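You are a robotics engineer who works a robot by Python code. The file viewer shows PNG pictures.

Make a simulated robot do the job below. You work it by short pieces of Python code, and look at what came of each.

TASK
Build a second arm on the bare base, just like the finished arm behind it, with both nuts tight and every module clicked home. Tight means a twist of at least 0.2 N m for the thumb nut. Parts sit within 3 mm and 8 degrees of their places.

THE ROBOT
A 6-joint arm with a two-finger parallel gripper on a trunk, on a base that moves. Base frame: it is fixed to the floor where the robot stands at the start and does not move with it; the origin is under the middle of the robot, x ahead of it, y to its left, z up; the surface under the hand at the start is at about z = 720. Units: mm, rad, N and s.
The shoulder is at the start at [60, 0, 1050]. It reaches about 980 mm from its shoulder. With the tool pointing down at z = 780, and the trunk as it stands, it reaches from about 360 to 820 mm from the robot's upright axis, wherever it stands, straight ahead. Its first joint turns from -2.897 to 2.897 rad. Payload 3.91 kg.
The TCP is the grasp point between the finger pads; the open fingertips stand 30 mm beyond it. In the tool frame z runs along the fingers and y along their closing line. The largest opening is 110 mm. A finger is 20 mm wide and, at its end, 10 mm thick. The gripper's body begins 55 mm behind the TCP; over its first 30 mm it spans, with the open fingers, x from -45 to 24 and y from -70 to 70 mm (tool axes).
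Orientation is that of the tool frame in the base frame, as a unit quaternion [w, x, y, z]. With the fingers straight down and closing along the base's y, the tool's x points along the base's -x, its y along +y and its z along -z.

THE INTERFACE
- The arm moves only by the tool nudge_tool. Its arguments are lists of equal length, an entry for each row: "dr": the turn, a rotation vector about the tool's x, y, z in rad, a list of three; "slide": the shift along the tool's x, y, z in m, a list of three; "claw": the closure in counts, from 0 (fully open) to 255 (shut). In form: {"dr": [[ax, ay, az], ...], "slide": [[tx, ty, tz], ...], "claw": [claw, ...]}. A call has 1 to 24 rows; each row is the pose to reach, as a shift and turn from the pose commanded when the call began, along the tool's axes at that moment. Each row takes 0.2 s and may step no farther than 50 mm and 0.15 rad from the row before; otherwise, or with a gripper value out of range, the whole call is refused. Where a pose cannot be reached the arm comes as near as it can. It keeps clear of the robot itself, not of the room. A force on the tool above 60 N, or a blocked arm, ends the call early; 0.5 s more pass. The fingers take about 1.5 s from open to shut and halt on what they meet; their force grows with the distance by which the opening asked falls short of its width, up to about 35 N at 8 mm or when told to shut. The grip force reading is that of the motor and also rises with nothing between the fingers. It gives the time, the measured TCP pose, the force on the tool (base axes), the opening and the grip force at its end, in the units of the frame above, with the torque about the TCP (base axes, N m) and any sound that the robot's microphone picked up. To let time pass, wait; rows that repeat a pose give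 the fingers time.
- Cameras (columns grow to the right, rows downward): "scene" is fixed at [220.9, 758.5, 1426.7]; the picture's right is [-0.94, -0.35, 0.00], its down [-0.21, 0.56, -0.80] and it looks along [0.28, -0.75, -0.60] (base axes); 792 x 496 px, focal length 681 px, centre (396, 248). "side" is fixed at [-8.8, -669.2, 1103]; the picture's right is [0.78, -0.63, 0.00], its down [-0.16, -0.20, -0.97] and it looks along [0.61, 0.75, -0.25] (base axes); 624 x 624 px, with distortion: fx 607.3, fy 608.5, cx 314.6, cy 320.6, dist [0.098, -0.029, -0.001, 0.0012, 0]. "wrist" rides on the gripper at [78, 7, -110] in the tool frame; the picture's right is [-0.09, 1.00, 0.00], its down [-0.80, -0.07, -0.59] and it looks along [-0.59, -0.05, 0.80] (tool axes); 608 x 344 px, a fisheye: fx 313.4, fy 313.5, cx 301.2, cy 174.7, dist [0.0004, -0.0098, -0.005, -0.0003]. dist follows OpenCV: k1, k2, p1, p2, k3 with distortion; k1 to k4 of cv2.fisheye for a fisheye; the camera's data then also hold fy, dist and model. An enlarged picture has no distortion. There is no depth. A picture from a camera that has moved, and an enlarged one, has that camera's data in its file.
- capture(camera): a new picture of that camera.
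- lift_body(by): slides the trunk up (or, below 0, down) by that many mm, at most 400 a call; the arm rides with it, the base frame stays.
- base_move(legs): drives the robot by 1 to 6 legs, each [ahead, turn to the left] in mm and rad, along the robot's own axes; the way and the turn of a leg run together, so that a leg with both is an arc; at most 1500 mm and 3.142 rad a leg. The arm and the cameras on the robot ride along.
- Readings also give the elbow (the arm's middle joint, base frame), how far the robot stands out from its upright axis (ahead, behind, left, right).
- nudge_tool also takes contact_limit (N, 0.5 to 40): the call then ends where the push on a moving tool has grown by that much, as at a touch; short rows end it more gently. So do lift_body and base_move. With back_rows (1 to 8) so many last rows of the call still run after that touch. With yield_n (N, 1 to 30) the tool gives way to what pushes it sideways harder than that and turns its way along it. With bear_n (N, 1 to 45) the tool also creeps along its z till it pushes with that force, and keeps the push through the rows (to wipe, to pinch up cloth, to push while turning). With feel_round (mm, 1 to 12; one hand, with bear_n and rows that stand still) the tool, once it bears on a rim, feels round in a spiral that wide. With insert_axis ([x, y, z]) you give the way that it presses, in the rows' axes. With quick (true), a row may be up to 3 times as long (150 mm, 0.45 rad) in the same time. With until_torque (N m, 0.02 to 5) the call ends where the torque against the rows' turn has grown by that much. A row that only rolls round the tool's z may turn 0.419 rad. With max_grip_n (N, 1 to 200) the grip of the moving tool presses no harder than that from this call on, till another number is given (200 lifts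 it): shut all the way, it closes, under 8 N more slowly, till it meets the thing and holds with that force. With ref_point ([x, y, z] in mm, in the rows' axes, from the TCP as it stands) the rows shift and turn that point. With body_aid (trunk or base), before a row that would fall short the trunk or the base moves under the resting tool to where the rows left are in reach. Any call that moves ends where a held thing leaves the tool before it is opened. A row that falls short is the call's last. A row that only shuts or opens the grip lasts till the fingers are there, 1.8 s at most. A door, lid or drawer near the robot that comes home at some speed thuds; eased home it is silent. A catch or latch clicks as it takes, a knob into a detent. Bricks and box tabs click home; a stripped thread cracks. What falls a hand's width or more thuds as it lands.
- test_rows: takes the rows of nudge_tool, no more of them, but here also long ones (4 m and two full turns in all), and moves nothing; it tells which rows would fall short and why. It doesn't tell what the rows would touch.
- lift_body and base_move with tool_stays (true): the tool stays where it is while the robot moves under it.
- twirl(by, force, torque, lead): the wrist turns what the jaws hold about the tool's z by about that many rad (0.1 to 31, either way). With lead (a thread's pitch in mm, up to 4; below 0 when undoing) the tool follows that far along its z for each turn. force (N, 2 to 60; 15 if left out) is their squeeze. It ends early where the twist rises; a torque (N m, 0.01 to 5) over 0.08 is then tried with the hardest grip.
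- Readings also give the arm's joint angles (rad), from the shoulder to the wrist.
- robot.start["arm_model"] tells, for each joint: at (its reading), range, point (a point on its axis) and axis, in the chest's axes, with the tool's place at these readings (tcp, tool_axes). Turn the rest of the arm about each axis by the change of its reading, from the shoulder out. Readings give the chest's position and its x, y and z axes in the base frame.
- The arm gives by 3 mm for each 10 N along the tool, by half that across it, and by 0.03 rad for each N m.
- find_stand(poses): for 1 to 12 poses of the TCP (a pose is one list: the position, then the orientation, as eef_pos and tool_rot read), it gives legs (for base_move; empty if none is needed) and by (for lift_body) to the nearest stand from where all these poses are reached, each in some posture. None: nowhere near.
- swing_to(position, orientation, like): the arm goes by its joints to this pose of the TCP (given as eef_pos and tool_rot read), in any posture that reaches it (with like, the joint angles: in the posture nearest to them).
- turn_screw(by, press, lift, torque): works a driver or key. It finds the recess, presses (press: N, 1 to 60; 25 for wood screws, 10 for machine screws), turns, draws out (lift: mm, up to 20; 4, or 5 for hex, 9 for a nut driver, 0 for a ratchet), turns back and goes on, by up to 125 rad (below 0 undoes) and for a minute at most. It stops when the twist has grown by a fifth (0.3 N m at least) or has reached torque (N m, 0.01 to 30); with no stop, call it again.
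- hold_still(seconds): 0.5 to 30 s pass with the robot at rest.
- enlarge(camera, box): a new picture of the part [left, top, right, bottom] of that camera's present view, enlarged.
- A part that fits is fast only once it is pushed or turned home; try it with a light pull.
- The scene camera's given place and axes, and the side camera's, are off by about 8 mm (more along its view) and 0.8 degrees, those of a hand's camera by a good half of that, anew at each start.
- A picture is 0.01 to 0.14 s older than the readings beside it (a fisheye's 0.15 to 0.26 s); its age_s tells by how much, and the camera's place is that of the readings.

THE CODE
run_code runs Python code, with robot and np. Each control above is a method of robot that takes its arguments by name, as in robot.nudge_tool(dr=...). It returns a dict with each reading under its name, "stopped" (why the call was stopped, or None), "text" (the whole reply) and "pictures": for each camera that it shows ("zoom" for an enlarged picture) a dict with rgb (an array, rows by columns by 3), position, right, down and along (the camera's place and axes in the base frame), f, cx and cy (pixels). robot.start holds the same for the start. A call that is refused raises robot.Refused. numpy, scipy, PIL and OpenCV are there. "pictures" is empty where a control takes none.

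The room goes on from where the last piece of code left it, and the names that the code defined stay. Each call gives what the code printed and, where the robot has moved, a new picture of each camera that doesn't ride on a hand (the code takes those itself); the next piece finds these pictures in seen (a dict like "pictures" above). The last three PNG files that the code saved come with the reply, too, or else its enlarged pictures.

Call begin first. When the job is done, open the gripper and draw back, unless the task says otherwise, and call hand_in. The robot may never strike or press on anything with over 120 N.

Request:
begin()

```text
The code runs in /workdir/runs/start0.
clock: 0.0
eef_pos: [400.3, -147.9, 1066.1]
tool_rot: [0.001, 0.001, 1.0, -0.001]
force: [0.6, 0.2, -1.1]
wrist_torque: [0.0, 0.02, -0.04]
width: 110.1
grip_force: 0.1
joint angles: [0.408, 0.016, 0.0, 2.155, 0.0, 0.972, -0.408]
elbow: [100.4, -15.1, 1450.7]
trunk travel left (down, up): [-475.0, 135.0]
robot x, y, heading: [4.1, 0.4, 0.005]
stands out: [456.0, 260.0, 263.0, 263.0]
chest position: [0.1, -0.6, 1049.8]
chest axes: [[1.0, 0.0, -0.0001], [0.0, 1.0, 0.0], [0.0001, 0.0, 1.0]]
at 0 s; pictures: scene, side
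```

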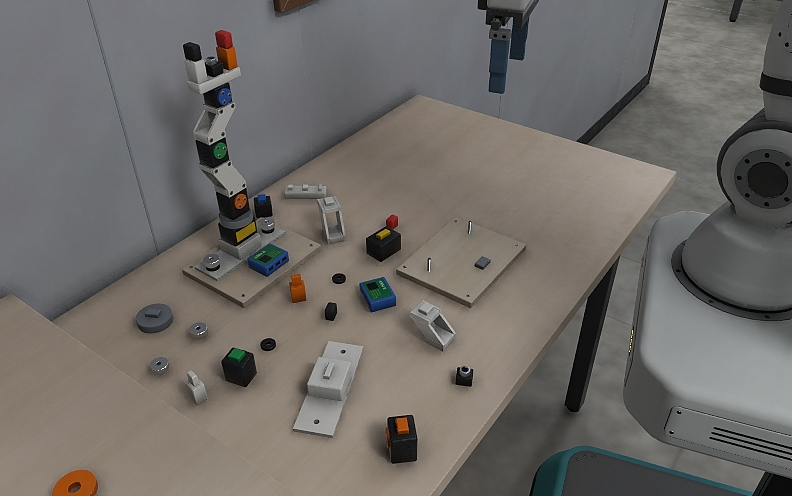

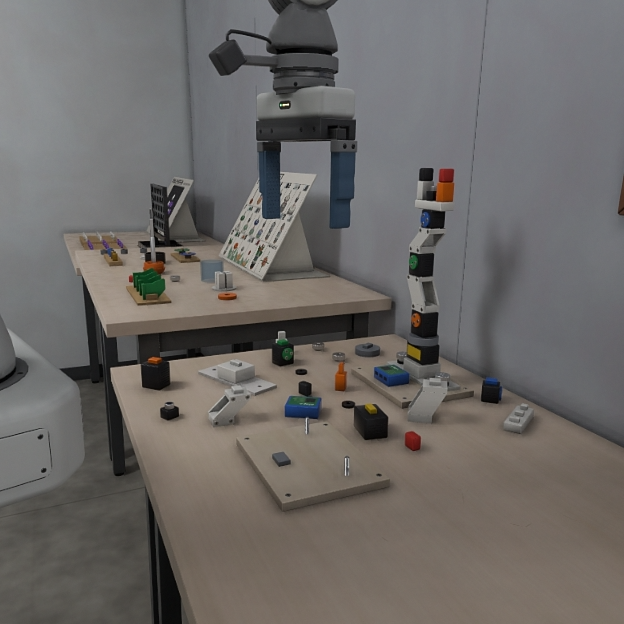

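```python
from PIL import Image
import json
print({k:v for k,v in robot.start.items() if k not in('pictures',)})
def sv(p,name): Image.fromarray(p['rgb']).save(name)
r=robot.enlarge(camera='scene',box=[150,20,330,320]); print(r['text']); print({k:v for k,v in r['pictures']['zoom'].items() if k!='rgb'}, r['pictures']['zoom']['rgb'].shape); sv(r['pictures']['zoom'],'a.png')
r=robot.enlarge(camera='side',box=[340,155,500,415]); sv(r['pictures']['zoom'],'b.png')
r=robot.capture(camera='wrist'); print({k:v for k,v in r['pictures']['wrist'].items() if k!='rgb'}); sv(r['pictures']['wrist'],'c.png')
```

```text
{'stopped': None, 'text': 'clock: 0.0\neef_pos: [400.3, -147.9, 1066.1]\ntool_rot: [0.001, 0.001, 1.0, -0.001]\nforce: [0.6, 0.2, -1.1]\nwrist_torque: [0.0, 0.02, -0.04]\nwidth: 110.1\ngrip_force: 0.1\njoint angles: [0.408, 0.016, 0.0, 2.155, 0.0, 0.972, -0.408]\nelbow: [100.4, -15.1, 1450.7]\ntrunk travel left (down, up): [-475.0, 135.0]\nrobot x, y, heading: [4.1, 0.4, 0.005]\nstands out: [456.0, 260.0, 263.0, 263.0]\nchest position: [0.1, -0.6, 1049.8]\nchest axes: [[1.0, 0.0, -0.0001], [0.0, 1.0, 0.0], [0.0001, 0.0, 1.0]]', 'clock': 0.0, 'eef_pos': [400.3, -147.9, 1066.1], 'tool_rot': [0.001, 0.001, 1.0, -0.001], 'force': [0.6, 0.2, -1.1], 'wrist_torque': [0.0, 0.02, -0.04], 'width': 110.1, 'grip_force': 0.1, 'joint angles': [0.408, 0.016, 0.0, 2.155, 0.0, 0.972, -0.408], 'elbow': [100.4, -15.1, 1450.7], 'trunk travel left (down, up)': [-475.0, 135.0], 'robot x, y, heading': [4.1, 0.4, 0.005], 'stands out': [456.0, 260.0, 263.0, 263.0], 'chest position': [0.1, -0.6, 1049.8], 'chest axes': [[1.0, 0.0, -0.0001], [0.0, 1.0, 0.0], [0.0001, 0.0, 1.0]], 'arm_model': {'at': [0.40876, 0.01501, 0.0, 2.15478, 0.0, 0.9718, -0.40858], 'range': [[-2.86234, 2.86234], [-1.46608, 2.05949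], [0.0, 0.0], [0.03491, 2.56563], [-2.86234, 2.86234], [-2.00713, 2.00713], [-3.00197, 3.00197]], 'point': [[60.0, 0.0, -159.8], [59.9, 0.0, 0.2], [61.6, -0.7, 120.1], [100.1, -17.4, 399.5], [209.4, -64.8, 364.0], [400.1, -147.3, 222.2], [400.1, -147.3, 152.2]], 'axis': [[0.0001, 0.0, -1.0], [0.3974, 0.9176, 0.0], [0.0, 0.0, 0.0], [0.3974, 0.9176, 0.0], [0.7579, -0.3282, -0.5638], [0.3974, 0.9177, 0.0], [0.0001, -0.0001, -1.0]], 'slides': [False, False, False, False, False, False, False], 'tcp': [400.1, -147.4, 17.2], 'tool_axes': [[-1.0, 0.0, -0.0001], [0.0, 1.0, -0.0001], [0.0001, -0.0001, -1.0]]}}
1.65 times; it has an f, cx and cy of its own
{'position': array([ 220.9,  758.5, 1426.7]), 'right': array([-0.9371, -0.349 ,  0.    ]), 'down': array([-0.2103,  0.5647, -0.7981]), 'along': array([ 0.2785, -0.7479, -0.6026]), 'f': 1126.5, 'cx': 653.9, 'cy': 377.0, 'age_s': 0.088} (496, 792, 3)
{'position': array([ 322.9, -139.3, 1177.1]), 'right': array([ 8.790e-02,  9.961e-01, -9.000e-04]), 'down': array([ 0.8009, -0.0701,  0.5947]), 'along': array([ 0.5922, -0.053 , -0.804 ]), 'f': 313.4, 'cx': 301.2, 'cy': 174.7, 'fy': 313.5, 'dist': array([ 0.0004, -0.0098, -0.005 , -0.0003]), 'model': 'fisheye', 'age_s': 0.203}
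at 0 s; pictures: a.png, b.png, c.png
```

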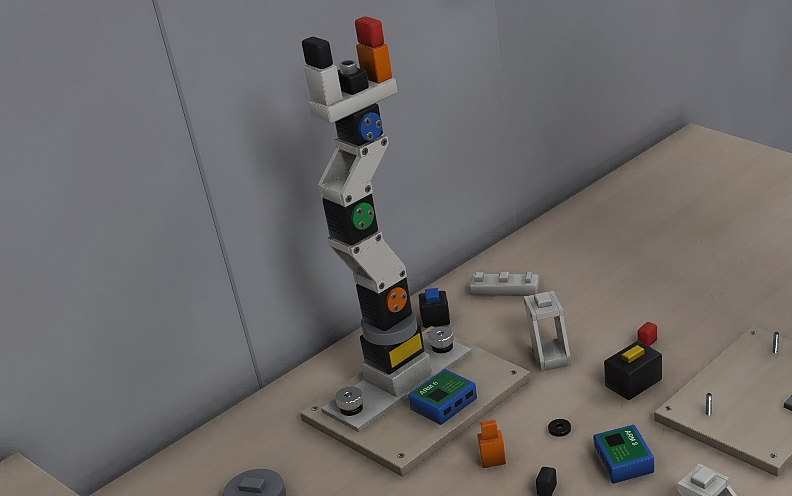

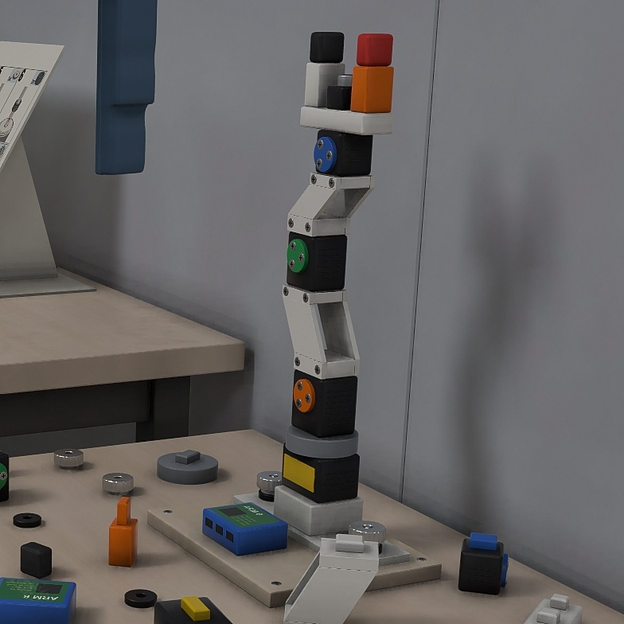

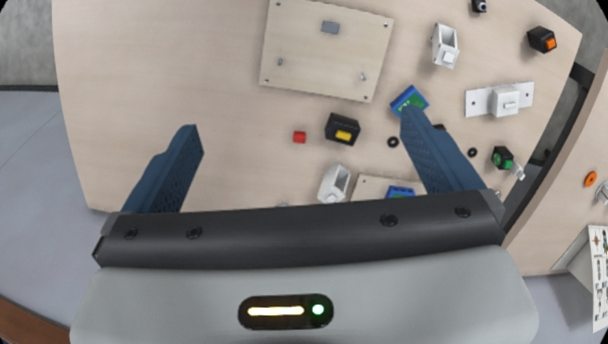

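```python
def zoom(cam,box,name=None):
    r=robot.enlarge(camera=cam,box=[int(round(b)) for b in box]); p=r['pictures']['zoom']
    if name: sv(p,name)
    return p
Z={}
Z['s1']=zoom('scene',[150,20,290,108],'a.png')
Z['s2']=zoom('scene',[150,95,300,189],'b.png')
Z['s3']=zoom('scene',[170,180,350,310],'c.png')
```

```text
at 0 s; pictures: a.png, b.png, c.png
```

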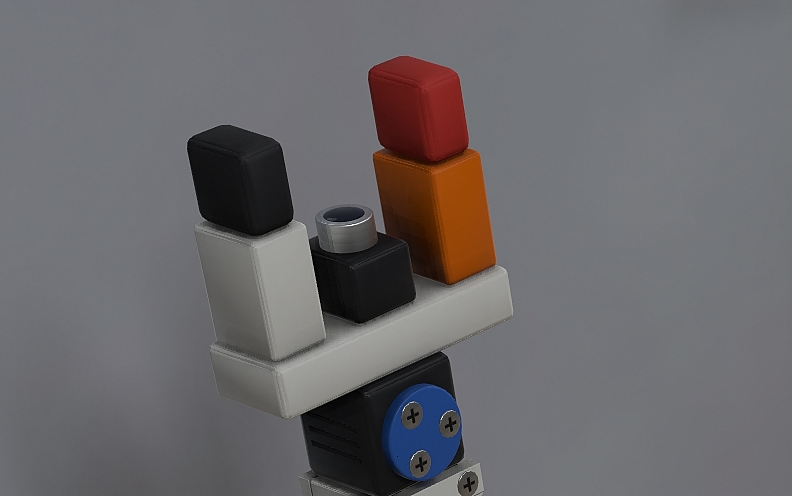

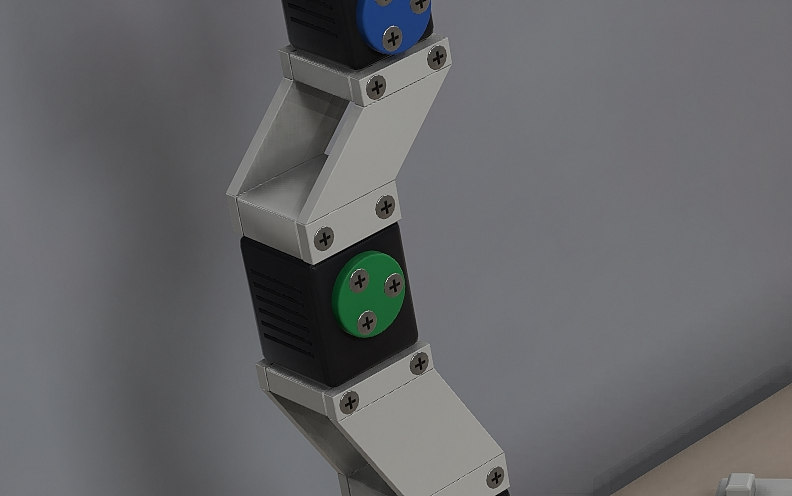

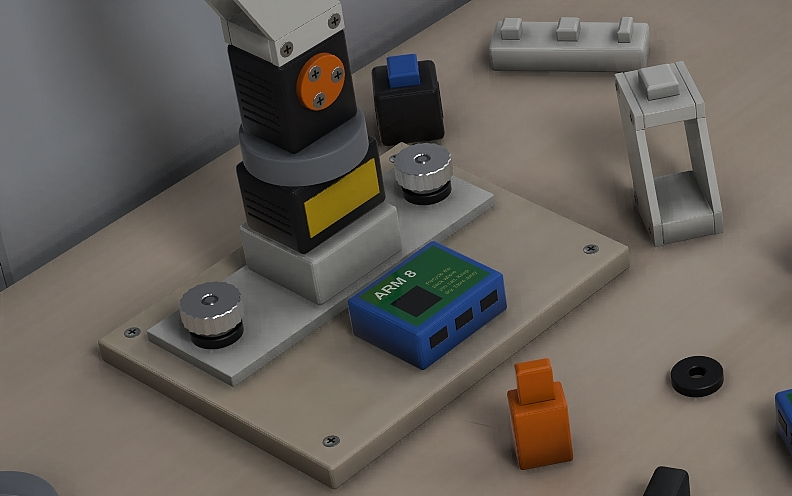

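```python
Z['d1']=zoom('side',[378,160,482,264],'a.png')
Z['d2']=zoom('side',[372,245,476,349],'b.png')
Z['d3']=zoom('side',[345,305,485,445],'c.png')
```

```text
at 0 s; pictures: a.png, b.png, c.png
```

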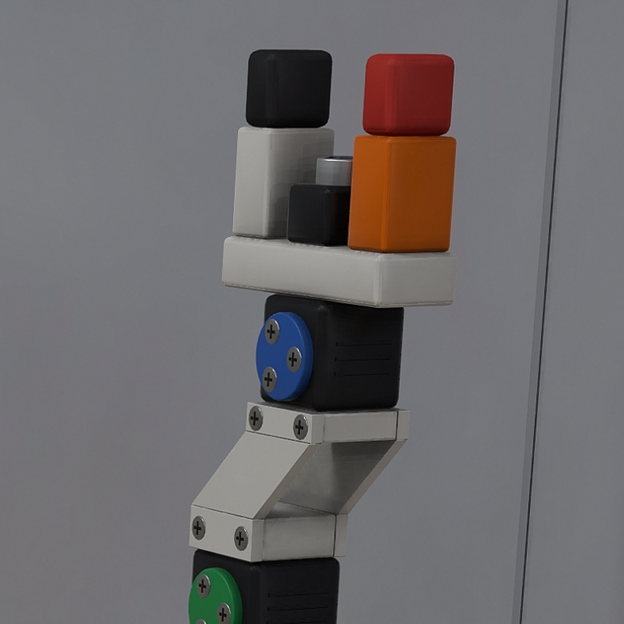

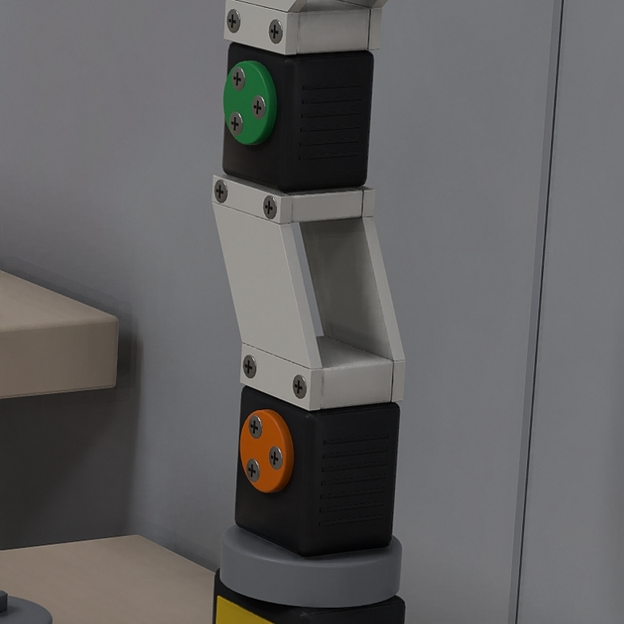

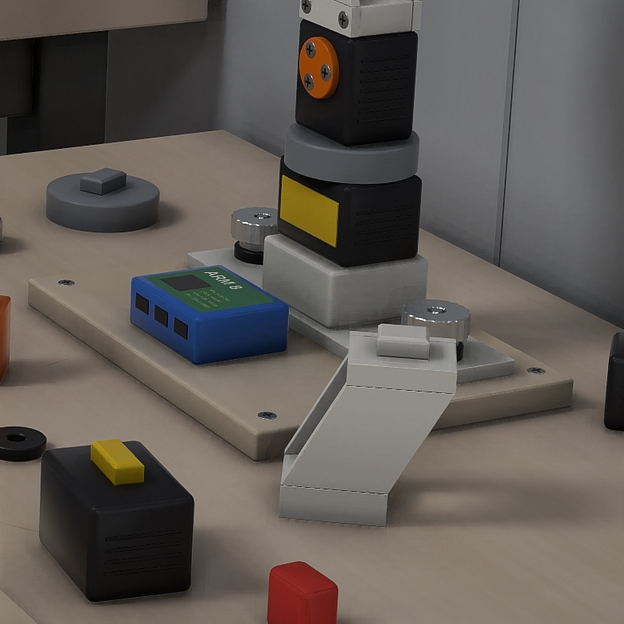

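```python
Z['s4']=zoom('scene',[125,290,305,410],'a.png')
Z['s5']=zoom('scene',[280,290,500,470],'b.png')
Z['s6']=zoom('scene',[245,175,445,325],'c.png')
```

```text
at 0 s; pictures: a.png, b.png, c.png
```

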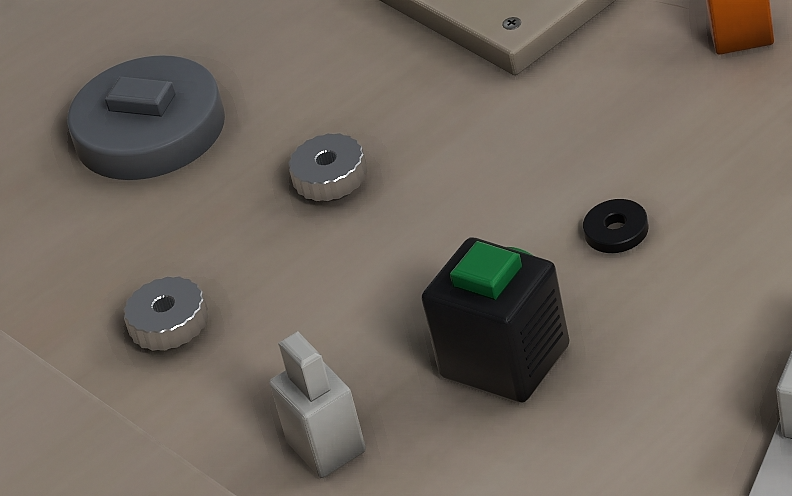

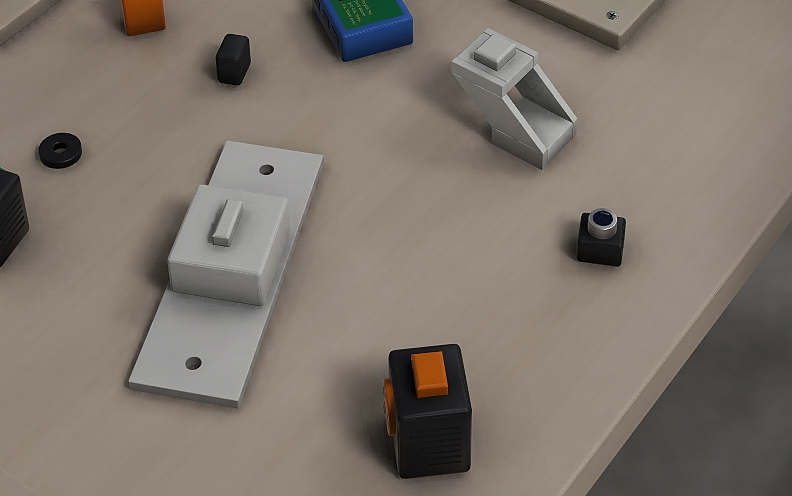

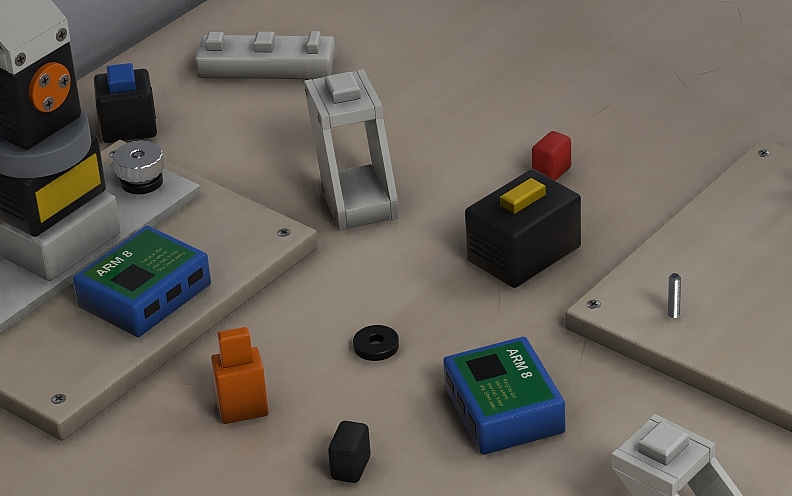

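```python
import cv2, pickle
from scipy.spatial.transform import Rotation as Rot
from scipy.optimize import least_squares
np.set_printoptions(precision=2,suppress=True,linewidth=160)
def camR(p): return np.array([p['right'],p['down'],p['along']]).T
def ray(p,uv):
    uv=np.atleast_2d(np.array(uv,float))
    K=np.array([[p['f'],0,p['cx']],[0,p.get('fy',p['f']),p['cy']],[0,0,1]])
    if p.get('model')=='fisheye':
        n=cv2.fisheye.undistortPoints(uv.reshape(-1,1,2),K,np.array(p['dist'],float)).reshape(-1,2)
    elif 'dist' in p:
        n=cv2.undistortPoints(uv.reshape(-1,1,2),K,np.array(p['dist'],float)).reshape(-1,2)
    else: n=(uv-[p['cx'],p['cy']])/p['f']
    d=np.c_[n,np.ones(len(n))]@camR(p).T
    return d/np.linalg.norm(d,axis=1)[:,None]
def onz(p,uv,z):
    d=ray(p,uv); o=np.array(p['position'],float)
    return (o+d*((z-o[2])/d[:,2])[:,None]).squeeze()
S0=robot.start['pictures']['scene']; D0=robot.start['pictures']['side']
print({k:v for k,v in D0.items() if k!='rgb'})
pts={'disc':(154,318,10),'nut1':(198,330,8),'nut2':(159,366,8),'wfinger':(196,390,15),'green':(239,368,20),'wash1':(268,344,3),'wash2':(339,278,3),'ofinger':(297,291,15),'btip':(331,311,10),'ctrl':(378,294,10),'foot':(329,385,10),'orange':(402,440,20),'cam':(464,376,10),'slink':(432,326,20),'llink':(331,221,30),'yellow':(383,244,17),'rtip':(392,221,10),'palm':(306,192,6),'blue':(262,206,15),
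'stud1':(429,270,10),'stud2':(470,234,10),'peg':(482,263,14),'b1':(397,270,10),'b2':(456,218,10),'b3':(526,245,10),'b4':(473,302,10),'m1':(183,270,10),'m2':(245,303,10),'m3':(321,243,10),'mn1':(211,262,30),'mn2':(267,225,30)}
for k,(u,v,h) in pts.items(): print(k,onz(S0,(u,v),720+h))
```

```text
{'position': array([  -8.8, -669.2, 1103. ]), 'right': array([ 0.78, -0.63,  0.  ]), 'down': array([-0.16, -0.2 , -0.97]), 'along': array([ 0.61,  0.75, -0.25]), 'f': 607.3, 'cx': 314.6, 'cy': 320.6, 'fy': 608.5, 'dist': array([ 0.1 , -0.03, -0.  ,  0.  ,  0.  ]), 'model': 'radial', 'age_s': 0.071}
disc [821.04 182.55 730.  ]
nut1 [746.44 179.92 728.  ]
nut2 [756.63 259.83 728.  ]
wfinger [679.44 283.72 735.  ]
green [643.54 233.61 740.  ]
wash1 [639.06 165.28 723.  ]
wash2 [604.49  -7.11 723.  ]
ofinger [646.09  57.7  735.  ]
btip [579.81  76.21 730.  ]
ctrl [527.67  15.02 730.  ]
foot [520.7  210.64 730.  ]
orange [395.99 267.34 740.  ]
cam [355.59 132.04 730.  ]
slink [423.67  64.14 740.  ]
llink [ 666.79 -114.95  750.  ]
yellow [ 564.2  -100.35  737.  ]
rtip [ 577.6  -178.88  730.  ]
palm [ 768.35 -217.78  726.  ]
blue [ 815.53 -134.02  735.  ]
stud1 [471.84 -69.26 730.  ]
stud2 [ 436.08 -189.21  730.  ]
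peg [ 394.7  -112.18  734.  ]
b1 [520.63 -51.08 730.  ]
b2 [ 472.89 -227.99  730.  ]
b3 [ 337.94 -191.58  730.  ]
b4 [384.06 -18.49 730.  ]
m1 [846.94  70.44 730.  ]
m2 [710.97 105.71 730.  ]
m3 [668.27 -74.67 730.  ]
mn1 [798.78  57.15 750.  ]
mn2 [765.17 -65.41 750.  ]
at 0 s; pictures: none, as the robot has not moved
```

```python
for k,uv in {'tc1':(420,96),'tc2':(676,172),'tc3':(440,495),'tc4':(52,319),'tc5':(265,495)}.items(): print(k,onz(S0,uv,720))
Z['s7']=zoom('scene',[385,205,545,315],'a.png')
Z['d4']=zoom('side',[195,0,425,235],'b.png')
Z['d5']=zoom('side',[225,350,425,520],'c.png')
```

```text
tc1 [ 707.61 -716.53  720.  ]
tc2 [ 106.53 -554.63  720.  ]
tc3 [333.22 310.24 720.  ]
tc4 [972.86 229.97 720.  ]
tc5 [523.92 381.26 720.  ]
at 0 s; pictures: a.png, b.png, c.png
```

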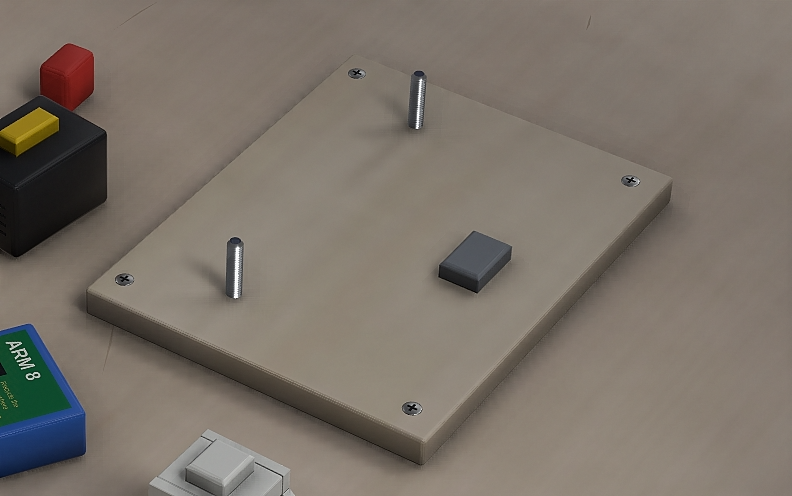

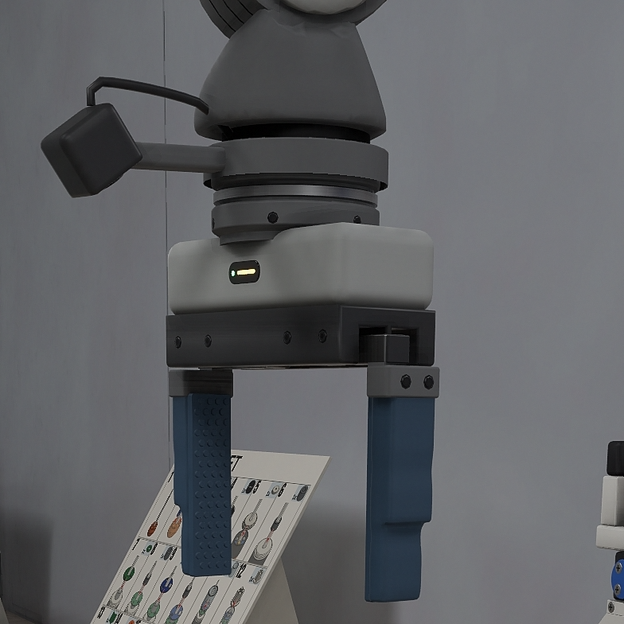

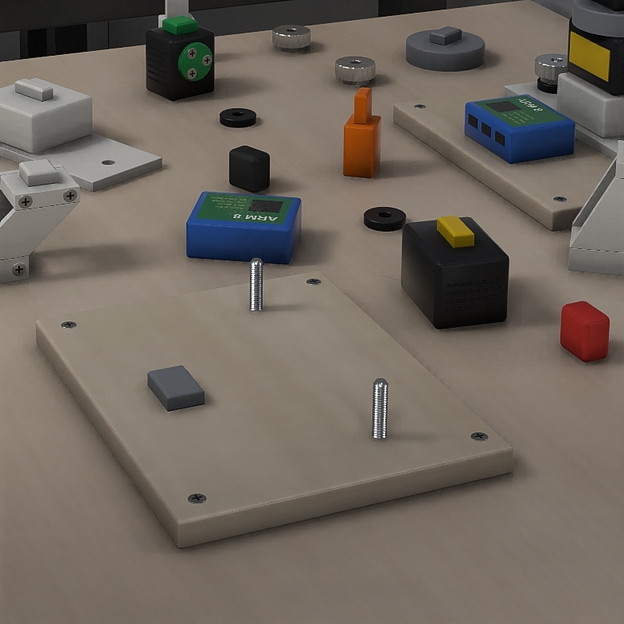

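```python
def q2R(q): return Rot.from_quat([q[1],q[2],q[3],q[0]]).as_matrix()
def R2q(R):
    x,y,z,w=Rot.from_matrix(R).as_quat(); return [w,x,y,z]
def Rz(a): return Rot.from_euler('z',a,degrees=True).as_matrix()
def Rd(yaw,tilt=0,roll=0):
    # fingers down, camera on the robot's side for yaw 0; tilt about tool y
    return Rz(yaw)@np.diag([-1.,1,-1])@Rot.from_euler('y',tilt,degrees=True).as_matrix()@Rot.from_euler('x',roll,degrees=True).as_matrix()
class St: pass
G=St(); G.r=robot.start; G.p=np.array(robot.start['eef_pos']); G.R=q2R(robot.start['tool_rot']); G.cp=G.p.copy(); G.cR=G.R.copy(); G.claw=0
def upd(r):
    G.r=r; G.p=np.array(r['eef_pos']); G.R=q2R(r['tool_rot']); return r
def w2c(w): return int(np.clip(round(255*(1-w/110.)),0,255))
def yawof(R): return np.degrees(np.arctan2(-R[0,1],R[1,1]))
def stat(tag=''):
    r=G.r; print(tag,'p',G.p,'yaw %.2f'%yawof(G.R),'z',np.round(G.R[:,2],3).tolist(),'F',r['force'],'T',r['wrist_torque'],'w',r['width'],'g',r['grip_force'],'stop',r['stopped'],{k:v for k,v in r.items() if 'sound' in k or 'hear' in k})
def rows(poses,claws=None,**kw):
    dr=[];sl=[]
    for p,R in poses:
        dr.append(Rot.from_matrix(G.cR.T@R).as_rotvec().tolist()); sl.append((G.cR.T@(np.array(p)-G.cp)/1000).tolist())
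    if claws is None: claws=[G.claw]*len(poses)
    r=robot.nudge_tool(dr=dr,slide=sl,claw=[int(c) for c in claws],**kw); upd(r); G.claw=claws[-1]
    if r['stopped'] or any(k in kw for k in('bear_n','yield_n')): G.cp=G.p.copy(); G.cR=G.R.copy()
    else: G.cp=np.array(poses[-1][0],float); G.cR=poses[-1][1].copy()
    return r
def interp(p0,R0,p1,R1,step=30,astep=0.12):
    rv=Rot.from_matrix(R0.T@R1).as_rotvec()
    n=int(max(1,np.ceil(np.linalg.norm(p1-p0)/step),np.ceil(np.linalg.norm(rv)/astep)))
    return [(p0+(p1-p0)*i/n,R0@Rot.from_rotvec(rv*i/n).as_matrix()) for i in range(1,n+1)]
def move(p,R=None,step=30,astep=0.12,claw=None,**kw):
    p=np.array(p,float); R=G.cR if R is None else R
    P=interp(G.cp,G.cR,p,R,step,astep)
    while P:
        c,P=P[:24],P[24:]
        r=rows(c,None if claw is None else [claw]*len(c),**kw)
        if r['stopped']: print('STOP',r['stopped']); break
    return r
def wshot(name=None,box=None):
    p=robot.capture(camera='wrist')['pictures']['wrist'] if box is None else zoom('wrist',box)
    p=dict(p); p['tp']=G.p.copy(); p['tR']=G.R.copy()
    if name: sv(p,name)
    return p
r=move([430,-130,900],Rd(-15)); print(r['text']); print(r.keys())
a=wshot('a.png'); b=wshot('b.png',[150,0,450,170]); print({k:v for k,v in b.items() if k!='rgb'},b['rgb'].shape)
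```

```text
clock: 1.7
eef_pos: [429.4, -129.6, 900.6]
tool_rot: [-0.002, 0.127, 0.992, 0.002]
force: [-1.6, -0.1, 0.6]
wrist_torque: [-0.02, 0.01, -0.03]
width: 110.1
grip_force: 0.0
joint angles: [0.339, 0.367, 0.0, 2.265, 0.003, 0.515, -0.086]
elbow: [230.4, -58.7, 1409.1]
joints allow a turn about the tool's z of: [2.967, -2.793]
trunk travel left (down, up): [-475.0, 135.0]
robot x, y, heading: [4.1, 0.4, 0.005]
stands out: [486.0, 260.0, 263.0, 263.0]
chest position: [-0.3, -0.5, 1049.9]
chest axes: [[1.0, 0.0, 0.0003], [0.0, 1.0, -0.0001], [-0.0003, 0.0001, 1.0]]
dict_keys(['stopped', 'text', 'clock', 'eef_pos', 'tool_rot', 'force', 'wrist_torque', 'width', 'grip_force', 'joint angles', 'elbow', "joints allow a turn about the tool's z of", 'trunk travel left (down, up)', 'robot x, y, heading', 'stands out', 'chest position', 'chest axes', 'pictures'])
{'position': array([ 355.9, -102.5, 1011. ]), 'right': array([0.34, 0.94, 0.  ]), 'down': array([ 0.76, -0.27,  0.59]), 'along': array([ 0.56, -0.2 , -0.81]), 'f': 513.9, 'cx': 306.8, 'cy': 484.9, 'age_s': 0.198, 'tp': array([ 429.4, -129.6,  900.6]), 'tR': array([[-0.97,  0.25, -0.  ],
       [ 0.25,  0.97,  0.  ],
       [ 0.  ,  0.  , -1.  ]])} (608, 608, 3)
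at 2 s; pictures: scene, side, a.png, b.png
```

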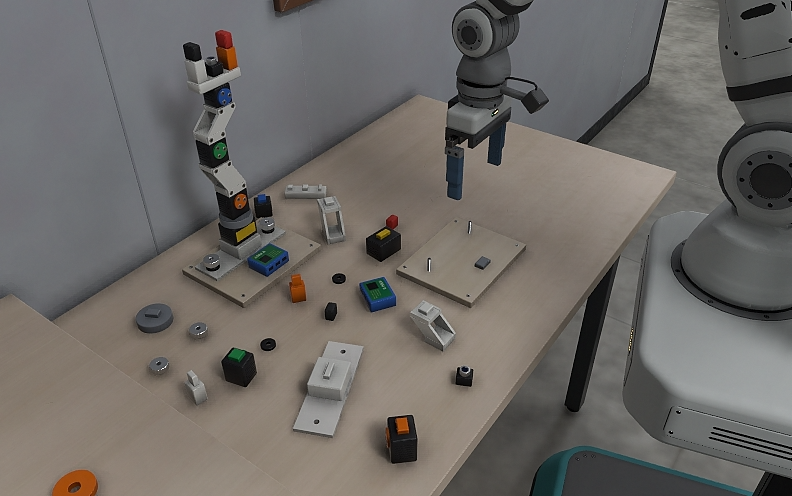

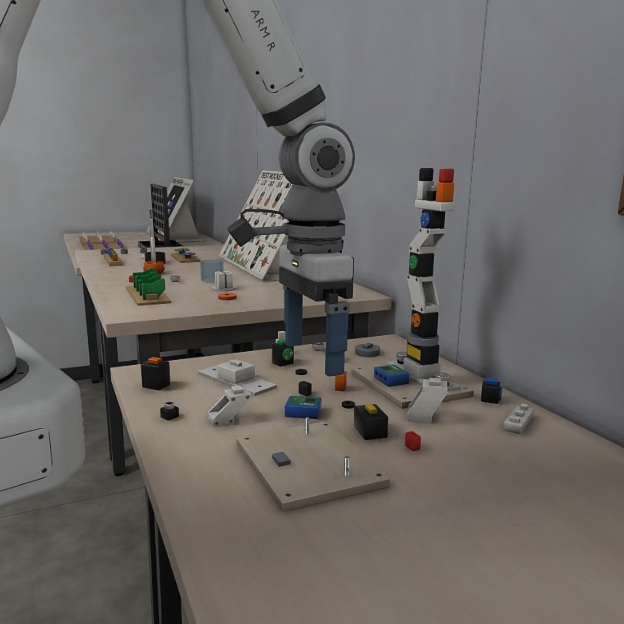

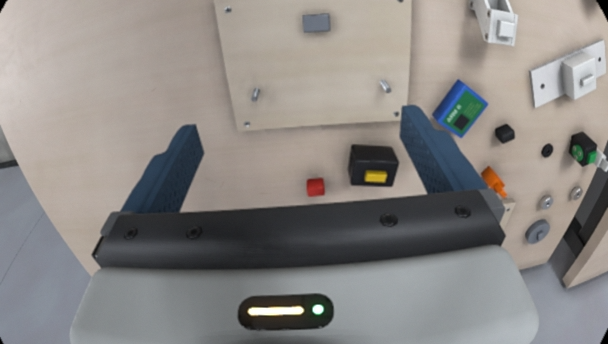

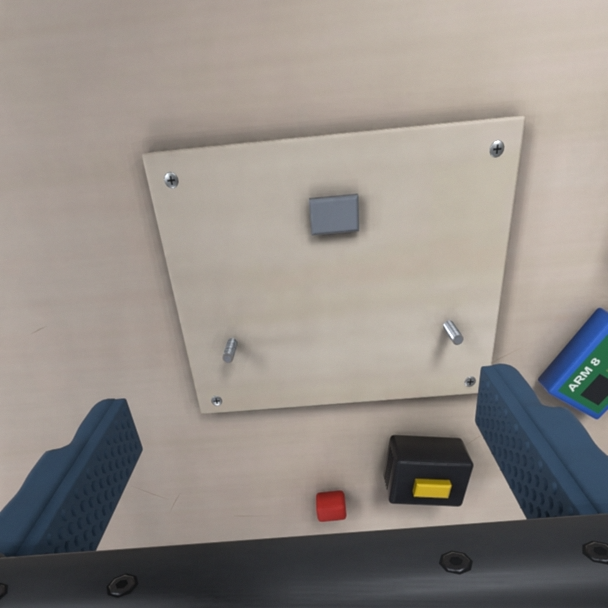

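```python
def proj(p,X):
    X=np.atleast_2d(np.array(X,float)); c=(X-np.array(p['position']))@camR(p)
    K=np.array([[p['f'],0,p['cx']],[0,p.get('fy',p['f']),p['cy']],[0,0,1]])
    if p.get('model')=='fisheye':
        rr=np.hypot(c[:,0],c[:,1]); th=np.arctan2(rr,c[:,2]); k=p['dist']
        td=th*(1+k[0]*th**2+k[1]*th**4+k[2]*th**6+k[3]*th**8)
        n=c[:,:2]*(td/np.maximum(rr,1e-9))[:,None]
        return (n*[K[0,0],K[1,1]]+K[:2,2]).squeeze()
    if 'dist' in p:
        return cv2.projectPoints(c,np.zeros(3),np.zeros(3),K,np.array(p['dist'],float))[0].reshape(-1,2).squeeze()
    return (c[:,:2]/c[:,2:]*p['f']+K[:2,2]).squeeze()
SCR=onz(b,[(171,180),(497,149),(470,381),(217,401)],730); print(SCR)
ims=[]
for X in SCR:
    u,v=proj(a,X); print(u,v)
    try:
        z=wshot(None,[u-35,v-35,u+35,v+35]); print(z['f'],z['cx'],z['cy'],z['rgb'].shape,z['along'],proj(z,X)); ims.append(z['rgb'])
    except Exception as e: print(e)
Image.fromarray(np.hstack(ims)).save('a.png')
print(a['right'].tolist(),a['position'].tolist())
```

```text
[[ 360.21 -171.45  730.  ]
 [ 399.75  -24.83  730.  ]
 [ 511.03  -54.94  730.  ]
 [ 472.3  -201.23  730.  ]]
227.8378956935274 9.927570019110277
-25 is not a number from 0 to 344
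400.4770803534953 -0.7013278684180193
-36 is not a number from 0 to 344
396.3679182233212 114.09211118982765
2268.1 -431.9 778.6 (608, 608, 3) [ 0.56 -0.2  -0.81] [288.31 320.08]
247.45672168565164 124.45192028183175
2268.1 713.7 687.9 (608, 608, 3) [ 0.56 -0.2  -0.81] [317.45 317.54]
[0.3374, 0.9413, 0.0024] [355.9, -102.5, 1011.0]
at 2 s; pictures: a.png
```

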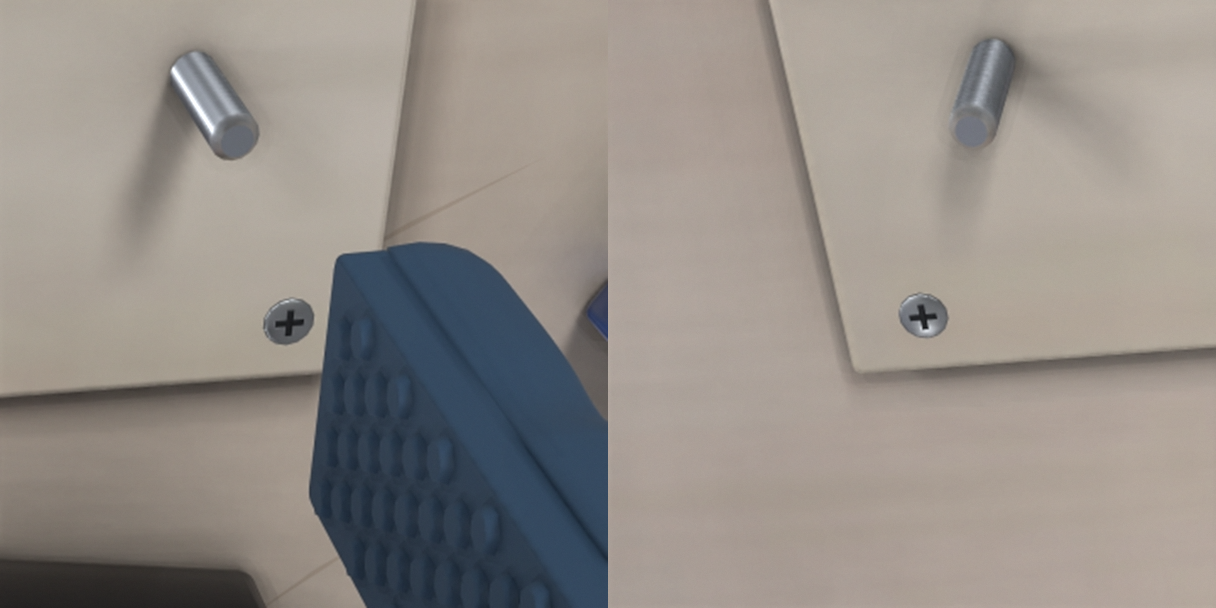

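```python
from scipy import ndimage as ndi
def wbox(a,X,half=35):
    u,v=proj(a,X)
    if not(3<u<605 and 3<v<341): return None
    u0=int(np.clip(round(u-half),0,608-2*half)); v0=int(np.clip(round(v-half),0,344-2*half))
    return [u0,v0,u0+2*half,v0+2*half]
def cross(z,X,tol=7):
    uv=proj(z,X); dist=(np.array(X)-z['position'])@z['along']; s=z['f']/dist
    g=cv2.GaussianBlur(z['rgb'].astype(np.float32).max(2),(0,0),0.8)
    best=None
    for th in(55,70,45):
        L,n=ndi.label(g<th)
        for i in range(1,n+1):
            m=L==i; ar=m.sum()/s**2
            if not 1.5<ar<12: continue
            ys,xs=np.nonzero(m); c=np.array([xs.mean(),ys.mean()]); d=np.linalg.norm(c-uv)/s
            ext=max(np.ptp(xs),np.ptp(ys))/s
            if d<tol and 2.5<ext<6 and (best is None or d<best[0]): best=(d,c,ar,ext)
        if best: break
    return best
OBS=[]; thumbs=[]
def calview():
    robot.hold_still(seconds=0.5); a=wshot(); out=[]
    for i,X in enumerate(SCR):
        bx=wbox(a,X)
        if bx is None: continue
        z=wshot(None,bx); c=cross(z,X)
        if c is None: out.append((i,None)); continue
        t=cv2.getRectSubPix(z['rgb'],(100,100),tuple(map(float,c[1]))).copy(); t[49:51,49:51]=(255,0,0); thumbs.append(t)
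        o={k:v for k,v in z.items() if k!='rgb'}; OBS.append((len(VIEWS),i,o,c[1])); out.append((i,round(c[0],1)))
    VIEWS.append((G.p.copy(),G.R.copy(),G.cp.copy(),G.cR.copy())); print(G.p,G.p-G.cp,np.round(Rot.from_matrix(G.R@G.cR.T).as_rotvec(),4).tolist(),out)
VIEWS=[]
C0=SCR.mean(0)
def lookpose(X,yaw,tilt,dist,ang=22):
    R=Rd(yaw,tilt); d=np.array([-np.sin(np.radians(ang)),-0.04,np.cos(np.radians(ang))]); 
    return np.array(X)-R@(np.array([78,7,-110])+d*dist),R
for yaw,tilt,dist in[(-15,0,290),(-15,0,360),(-15,15,300),(-15,-15,300),(30,0,300),(75,0,300),(-60,0,300),(-105,0,300)]:
    p,R=lookpose(C0,yaw,tilt,dist,ang=17); move(p,R); calview()
def sheet(th,name,n=10):
    th=th+[np.zeros_like(th[0])]*(-len(th)%n); Image.fromarray(np.vstack([np.hstack(th[i:i+n]) for i in range(0,len(th),n)])).save(name)
sheet(thumbs,'a.png')
```

```text
[ 429.5 -106.9  897.6] [-0.95  0.01  0.27] [0.0042, 0.0015, 0.0071] [(0, np.float64(0.9)), (1, np.float64(0.5)), (2, np.float64(0.2)), (3, np.float64(1.1))]
[412.  -96.7 965.2] [0.59 2.21 0.93] [0.0042, 0.0015, 0.0071] [(0, np.float64(1.5)), (1, np.float64(0.8)), (2, np.float64(2.0)), (3, np.float64(2.0))]
[ 471.7 -115.7  904.3] [-0.57  2.01  0.92] [0.0027, 0.0071, -0.0015] [(0, np.float64(2.0)), (1, np.float64(1.6)), (2, np.float64(2.2)), (3, np.float64(2.1))]
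[386.8 -93.9 899.4] [2.97 0.11 1.05] [0.0086, 0.02, 0.0015] [(0, np.float64(1.2)), (1, np.float64(0.9)), (2, np.float64(1.1)), (3, np.float64(1.3))]
[ 426.8 -113.5  907.5] [1.89 0.14 0.61] [0.0055, 0.018, 0.0066] [(1, np.float64(3.4)), (2, np.float64(3.6)), (3, np.float64(3.5))]
[ 430.3 -120.   907.4] [1.83 1.2  0.51] [0.0026, 0.0196, 0.0036] [(1, np.float64(5.5)), (2, np.float64(6.5))]
[ 438.1 -101.9  906.3] [ 2.81  0.3  -0.59] [0.0075, 0.021, -0.0018] [(0, np.float64(1.3)), (2, np.float64(2.6)), (3, np.float64(1.5))]
[ 446.6 -104.6  905.8] [ 3.44  0.43 -1.09] [0.0082, 0.0189, -0.002] [(0, np.float64(1.4)), (3, np.float64(2.0))]
at 20 s; pictures: scene, side, a.png
```

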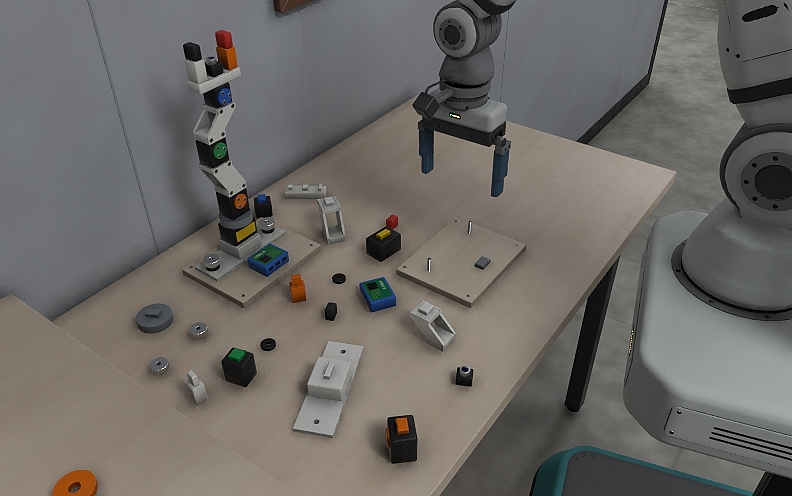

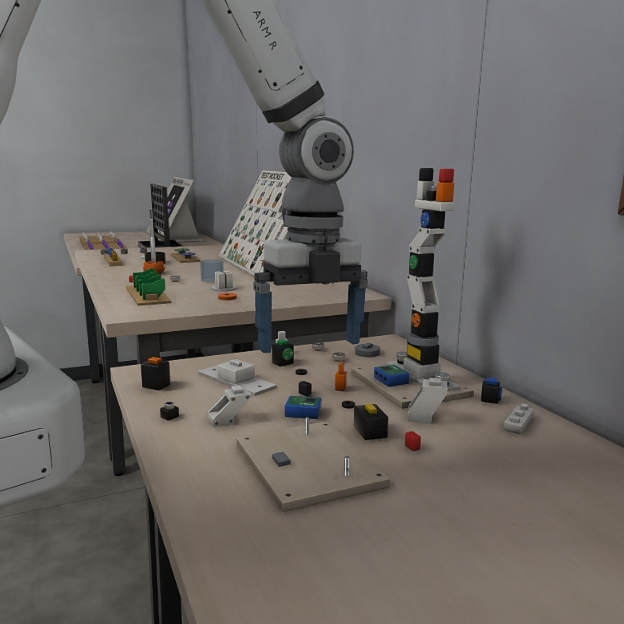

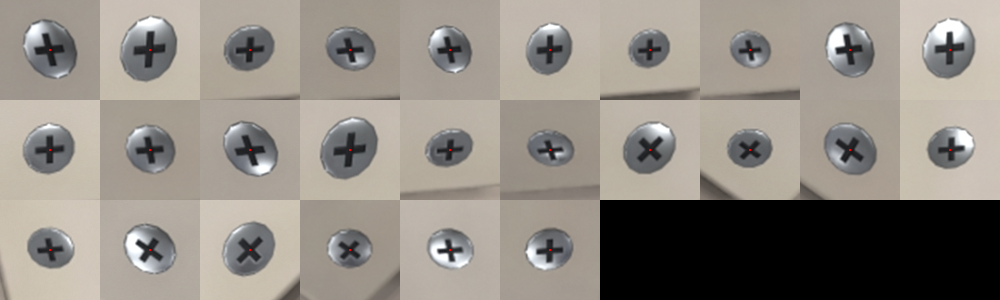

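```python
def corr(p,x):
    q=dict(p); R=camR(p); U,_,Vt=np.linalg.svd(R); R=U@Vt
    q['position']=np.array(p['position'])+R@x[3:6]; R2=R@Rot.from_rotvec(x[:3]).as_matrix()
    q['right'],q['down'],q['along']=R2.T; return q
def res(x):
    P=x[6:].reshape(-1,3); out=[]
    for v,i,o,uv in OBS:
        q=corr(o,x); d=(P[i]-q['position'])@q['along']; out+=list((proj(q,P[i])-uv)*d/o['f'])
    return np.r_[out,x[:3]/0.01*0.1,x[3:6]/5*0.1]
s=least_squares(res,np.r_[np.zeros(6),SCR.ravel()],x_scale=np.r_[[.003]*3,[1]*15]); 
print(np.degrees(s.x[:3]),s.x[3:6]); print(s.x[6:].reshape(-1,3)); rr=s.fun[:-6].reshape(-1,2); print(rr.std())
for (v,i,o,uv),e in zip(OBS,rr): print(v,i,e)
cov=np.linalg.inv(s.jac.T@s.jac)*rr.var(); print(np.sqrt(np.diag(cov)))
```

```text
[ 0.43 -0.13  0.08] [ 2.82  5.31 -3.79]
[[ 361.49 -172.48  729.25]
 [ 402.45  -21.34  728.71]
 [ 517.13  -52.54  728.43]
 [ 476.14 -202.9   729.38]]
0.5286849678558178
0 0 [0.22 1.45]
0 1 [0.   1.33]
0 2 [0.26 1.26]
0 3 [0.44 1.31]
1 0 [-0.05  0.18]
1 1 [-0.03  0.37]
1 2 [-0.18  0.33]
1 3 [0.01 0.15]
2 0 [-0.33 -0.44]
2 1 [ 0.36 -0.26]
2 2 [ 0.11 -0.03]
2 3 [-0.36 -0.43]
3 0 [-0.15 -0.53]
3 1 [-0.05 -0.73]
3 2 [ 0.18 -0.33]
3 3 [ 0.28 -0.15]
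4 1 [ 0.   -0.33]
4 2 [-0.19 -0.04]
4 3 [-0.11 -0.73]
5 1 [ 0.63 -0.  ]
5 2 [ 0.77 -0.56]
6 0 [-0.72  0.06]
6 2 [-0.18 -0.45]
6 3 [-0.53  0.34]
7 0 [-0.19 -0.82]
7 3 [-0.2  -0.94]
[0.   0.01 0.02 1.43 2.26 4.83 1.71 1.63 1.06 1.68 1.56 1.05 1.72 1.79 1.13 1.8  1.79 1.13]
at 20 s; pictures: none, as the robot has not moved
```

```python
XC=s.x[:6].copy(); SCR=s.x[6:].reshape(-1,3).copy()
def dev(): return np.round(G.p-G.cp,1).tolist(),np.round(Rot.from_matrix(G.R@G.cR.T).as_rotvec(),4).tolist()
def seeoff(ids=(0,1,2,3)):
    a=wshot(); out=[]
    for i in ids:
        bx=wbox(a,SCR[i])
        if bx is None: continue
        z=wshot(None,bx); c=cross(corr(z,XC),SCR[i])
        if c is not None: out.append((i,np.round(c[1]-[z['cx'],z['cy']],1).tolist(),np.round(onz(corr(z,XC),c[1],SCR[i][2])-SCR[i],2)[:2].tolist()))
    return out
p0,R0=lookpose(C0,-15,0,290,ang=17); move(p0,R0); print(dev(),G.r['joint angles'],G.r['chest position']); print(seeoff((0,3)))
for k in range(3):
    rows([(G.cp,G.cR)]*2); print('null',dev(),G.r['joint angles'],G.r['chest position']); print(seeoff((0,3)))
for k in range(2):
    upd(robot.hold_still(seconds=0.5)); print('hold',dev(),G.r['joint angles'],G.r['chest position']); print(seeoff((0,3)))
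    rows([(G.cp,G.cR)]*2); print('null',dev(),G.r['joint angles'],G.r['chest position']); print(seeoff((0,3)))
for d in([0,0,10],[0,0,-10],[10,0,0],[-10,0,0],[0,10,0],[0,-10,0]):
    move(p0+d); move(p0); print(d,dev(),G.r['joint angles'],G.r['chest position']); print(seeoff((0,3)))
```

```text
([4.0, -1.1, -0.3], [0.0031, 0.0238, 0.0091]) [0.278, 0.375, 0.0, 2.264, -0.003, 0.524, -0.019] [0.3, -0.7, 1049.8]
[(0, [-673.8, -1044.7], [3.02, -2.02]), (3, [-549.9, -300.1], [2.93, 0.01])]
null ([3.8, -0.9, -0.1], [0.0031, 0.0238, 0.0071]) [0.278, 0.375, 0.0, 2.264, -0.003, 0.524, -0.017] [0.1, -0.6, 1049.8]
[(0, [-672.2, -1060.9], [1.27, -0.67]), (3, [-561.0, -308.9], [1.04, -0.84])]
null ([3.8, -1.0, -0.1], [0.0031, 0.0238, 0.0071]) [0.278, 0.375, 0.0, 2.264, -0.003, 0.524, -0.017] [0.1, -0.6, 1049.8]
[(0, [-672.2, -1059.9], [1.31, -0.72]), (3, [-560.0, -308.4], [1.08, -0.8])]
null ([3.8, -1.0, -0.1], [0.0031, 0.0238, 0.0071]) [0.278, 0.375, 0.0, 2.264, -0.003, 0.524, -0.017] [0.1, -0.6, 1049.8]
[(0, [-672.3, -1059.9], [1.31, -0.75]), (3, [-560.1, -308.2], [1.1, -0.85])]
hold ([3.8, -1.0, -0.1], [0.0031, 0.0238, 0.0071]) [0.278, 0.375, 0.0, 2.264, -0.003, 0.524, -0.017] [0.1, -0.6, 1049.8]
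[(0, [-672.3, -1060.0], [1.3, -0.74]), (3, [-560.4, -308.4], [1.07, -0.87])]
null ([3.8, -1.0, -0.1], [0.0031, 0.0238, 0.0071]) [0.278, 0.375, 0.0, 2.264, -0.003, 0.524, -0.017] [0.1, -0.6, 1049.8]
[(0, [-672.2, -1059.8], [1.32, -0.73]), (3, [-560.5, -308.2], [1.09, -0.88])]
hold ([3.8, -1.0, -0.1], [0.0031, 0.0238, 0.0071]) [0.278, 0.375, 0.0, 2.264, -0.003, 0.524, -0.017] [0.1, -0.6, 1049.8]
[(0, [-672.3, -1059.9], [1.3, -0.75]), (3, [-560.4, -308.2], [1.09, -0.89])]
null ([3.8, -1.0, -0.1], [0.0031, 0.0238, 0.0071]) [0.278, 0.375, 0.0, 2.264, -0.003, 0.524, -0.017] [0.1, -0.6, 1049.8]
[(0, [-672.3, -1059.9], [1.31, -0.74]), (3, [-560.2, -308.3], [1.08, -0.83])]
[0, 0, 10] ([3.5, 0.6, 0.7], [0.0031, 0.0238, 0.0071]) [0.278, 0.372, 0.0, 2.264, -0.003, 0.525, -0.017] [-0.2, -0.5, 1049.9]
[(0, [-672.1, -1061.1], [-0.42, 0.41]), (3, [-560.7, -310.4], [0.14, 0.1])]
[0, 0, -10] ([3.1, 0.4, -0.2], [0.0031, 0.0238, 0.0071]) [0.278, 0.375, 0.0, 2.265, -0.003, 0.522, -0.017] [0.0, -0.6, 1049.8]
[(0, [-674.6, -1057.3], [-0.53, -0.32]), (3, [-562.5, -304.8], [-0.35, -0.56])]
[10, 0, 0] ([3.2, 0.2, -0.3], [0.0046, 0.0196, 0.0052]) [0.278, 0.374, 0.0, 2.267, -0.003, 0.522, -0.017] [0.0, -0.6, 1049.8]
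[(0, [-684.8, -1078.6], [-3.54, -0.55]), (3, [-570.8, -321.6], [-3.33, -0.8])]
[-10, 0, 0] ([4.3, -0.5, 1.0], [0.0046, 0.0196, 0.0052]) [0.278, 0.375, 0.0, 2.262, -0.003, 0.525, -0.017] [0.2, -0.5, 1049.8]
[(0, [-661.8, -1040.4], [3.31, -0.13]), (3, [-551.8, -294.5], [3.09, -0.37])]
[0, 10, 0] ([3.0, 0.1, -0.0], [0.0049, 0.0215, 0.0052]) [0.279, 0.374, 0.0, 2.265, -0.002, 0.525, -0.021] [0.1, -0.6, 1049.8]
[(0, [-685.9, -1053.2], [-0.93, -1.53]), (3, [-574.4, -304.8], [-1.06, -1.61])]
[0, -10, 0] ([3.2, 0.4, 0.9], [0.0029, 0.0218, 0.0052]) [0.276, 0.372, 0.0, 2.265, -0.005, 0.525, -0.014] [0.0, -0.8, 1049.8]
[(0, [-667.0, -1057.0], [-0.15, 0.12]), (3, [-555.0, -307.2], [0.32, 0.06])]
at 34 s; pictures: scene, side, 130_zoom.png, 134_zoom.png, 135_zoom.png
```

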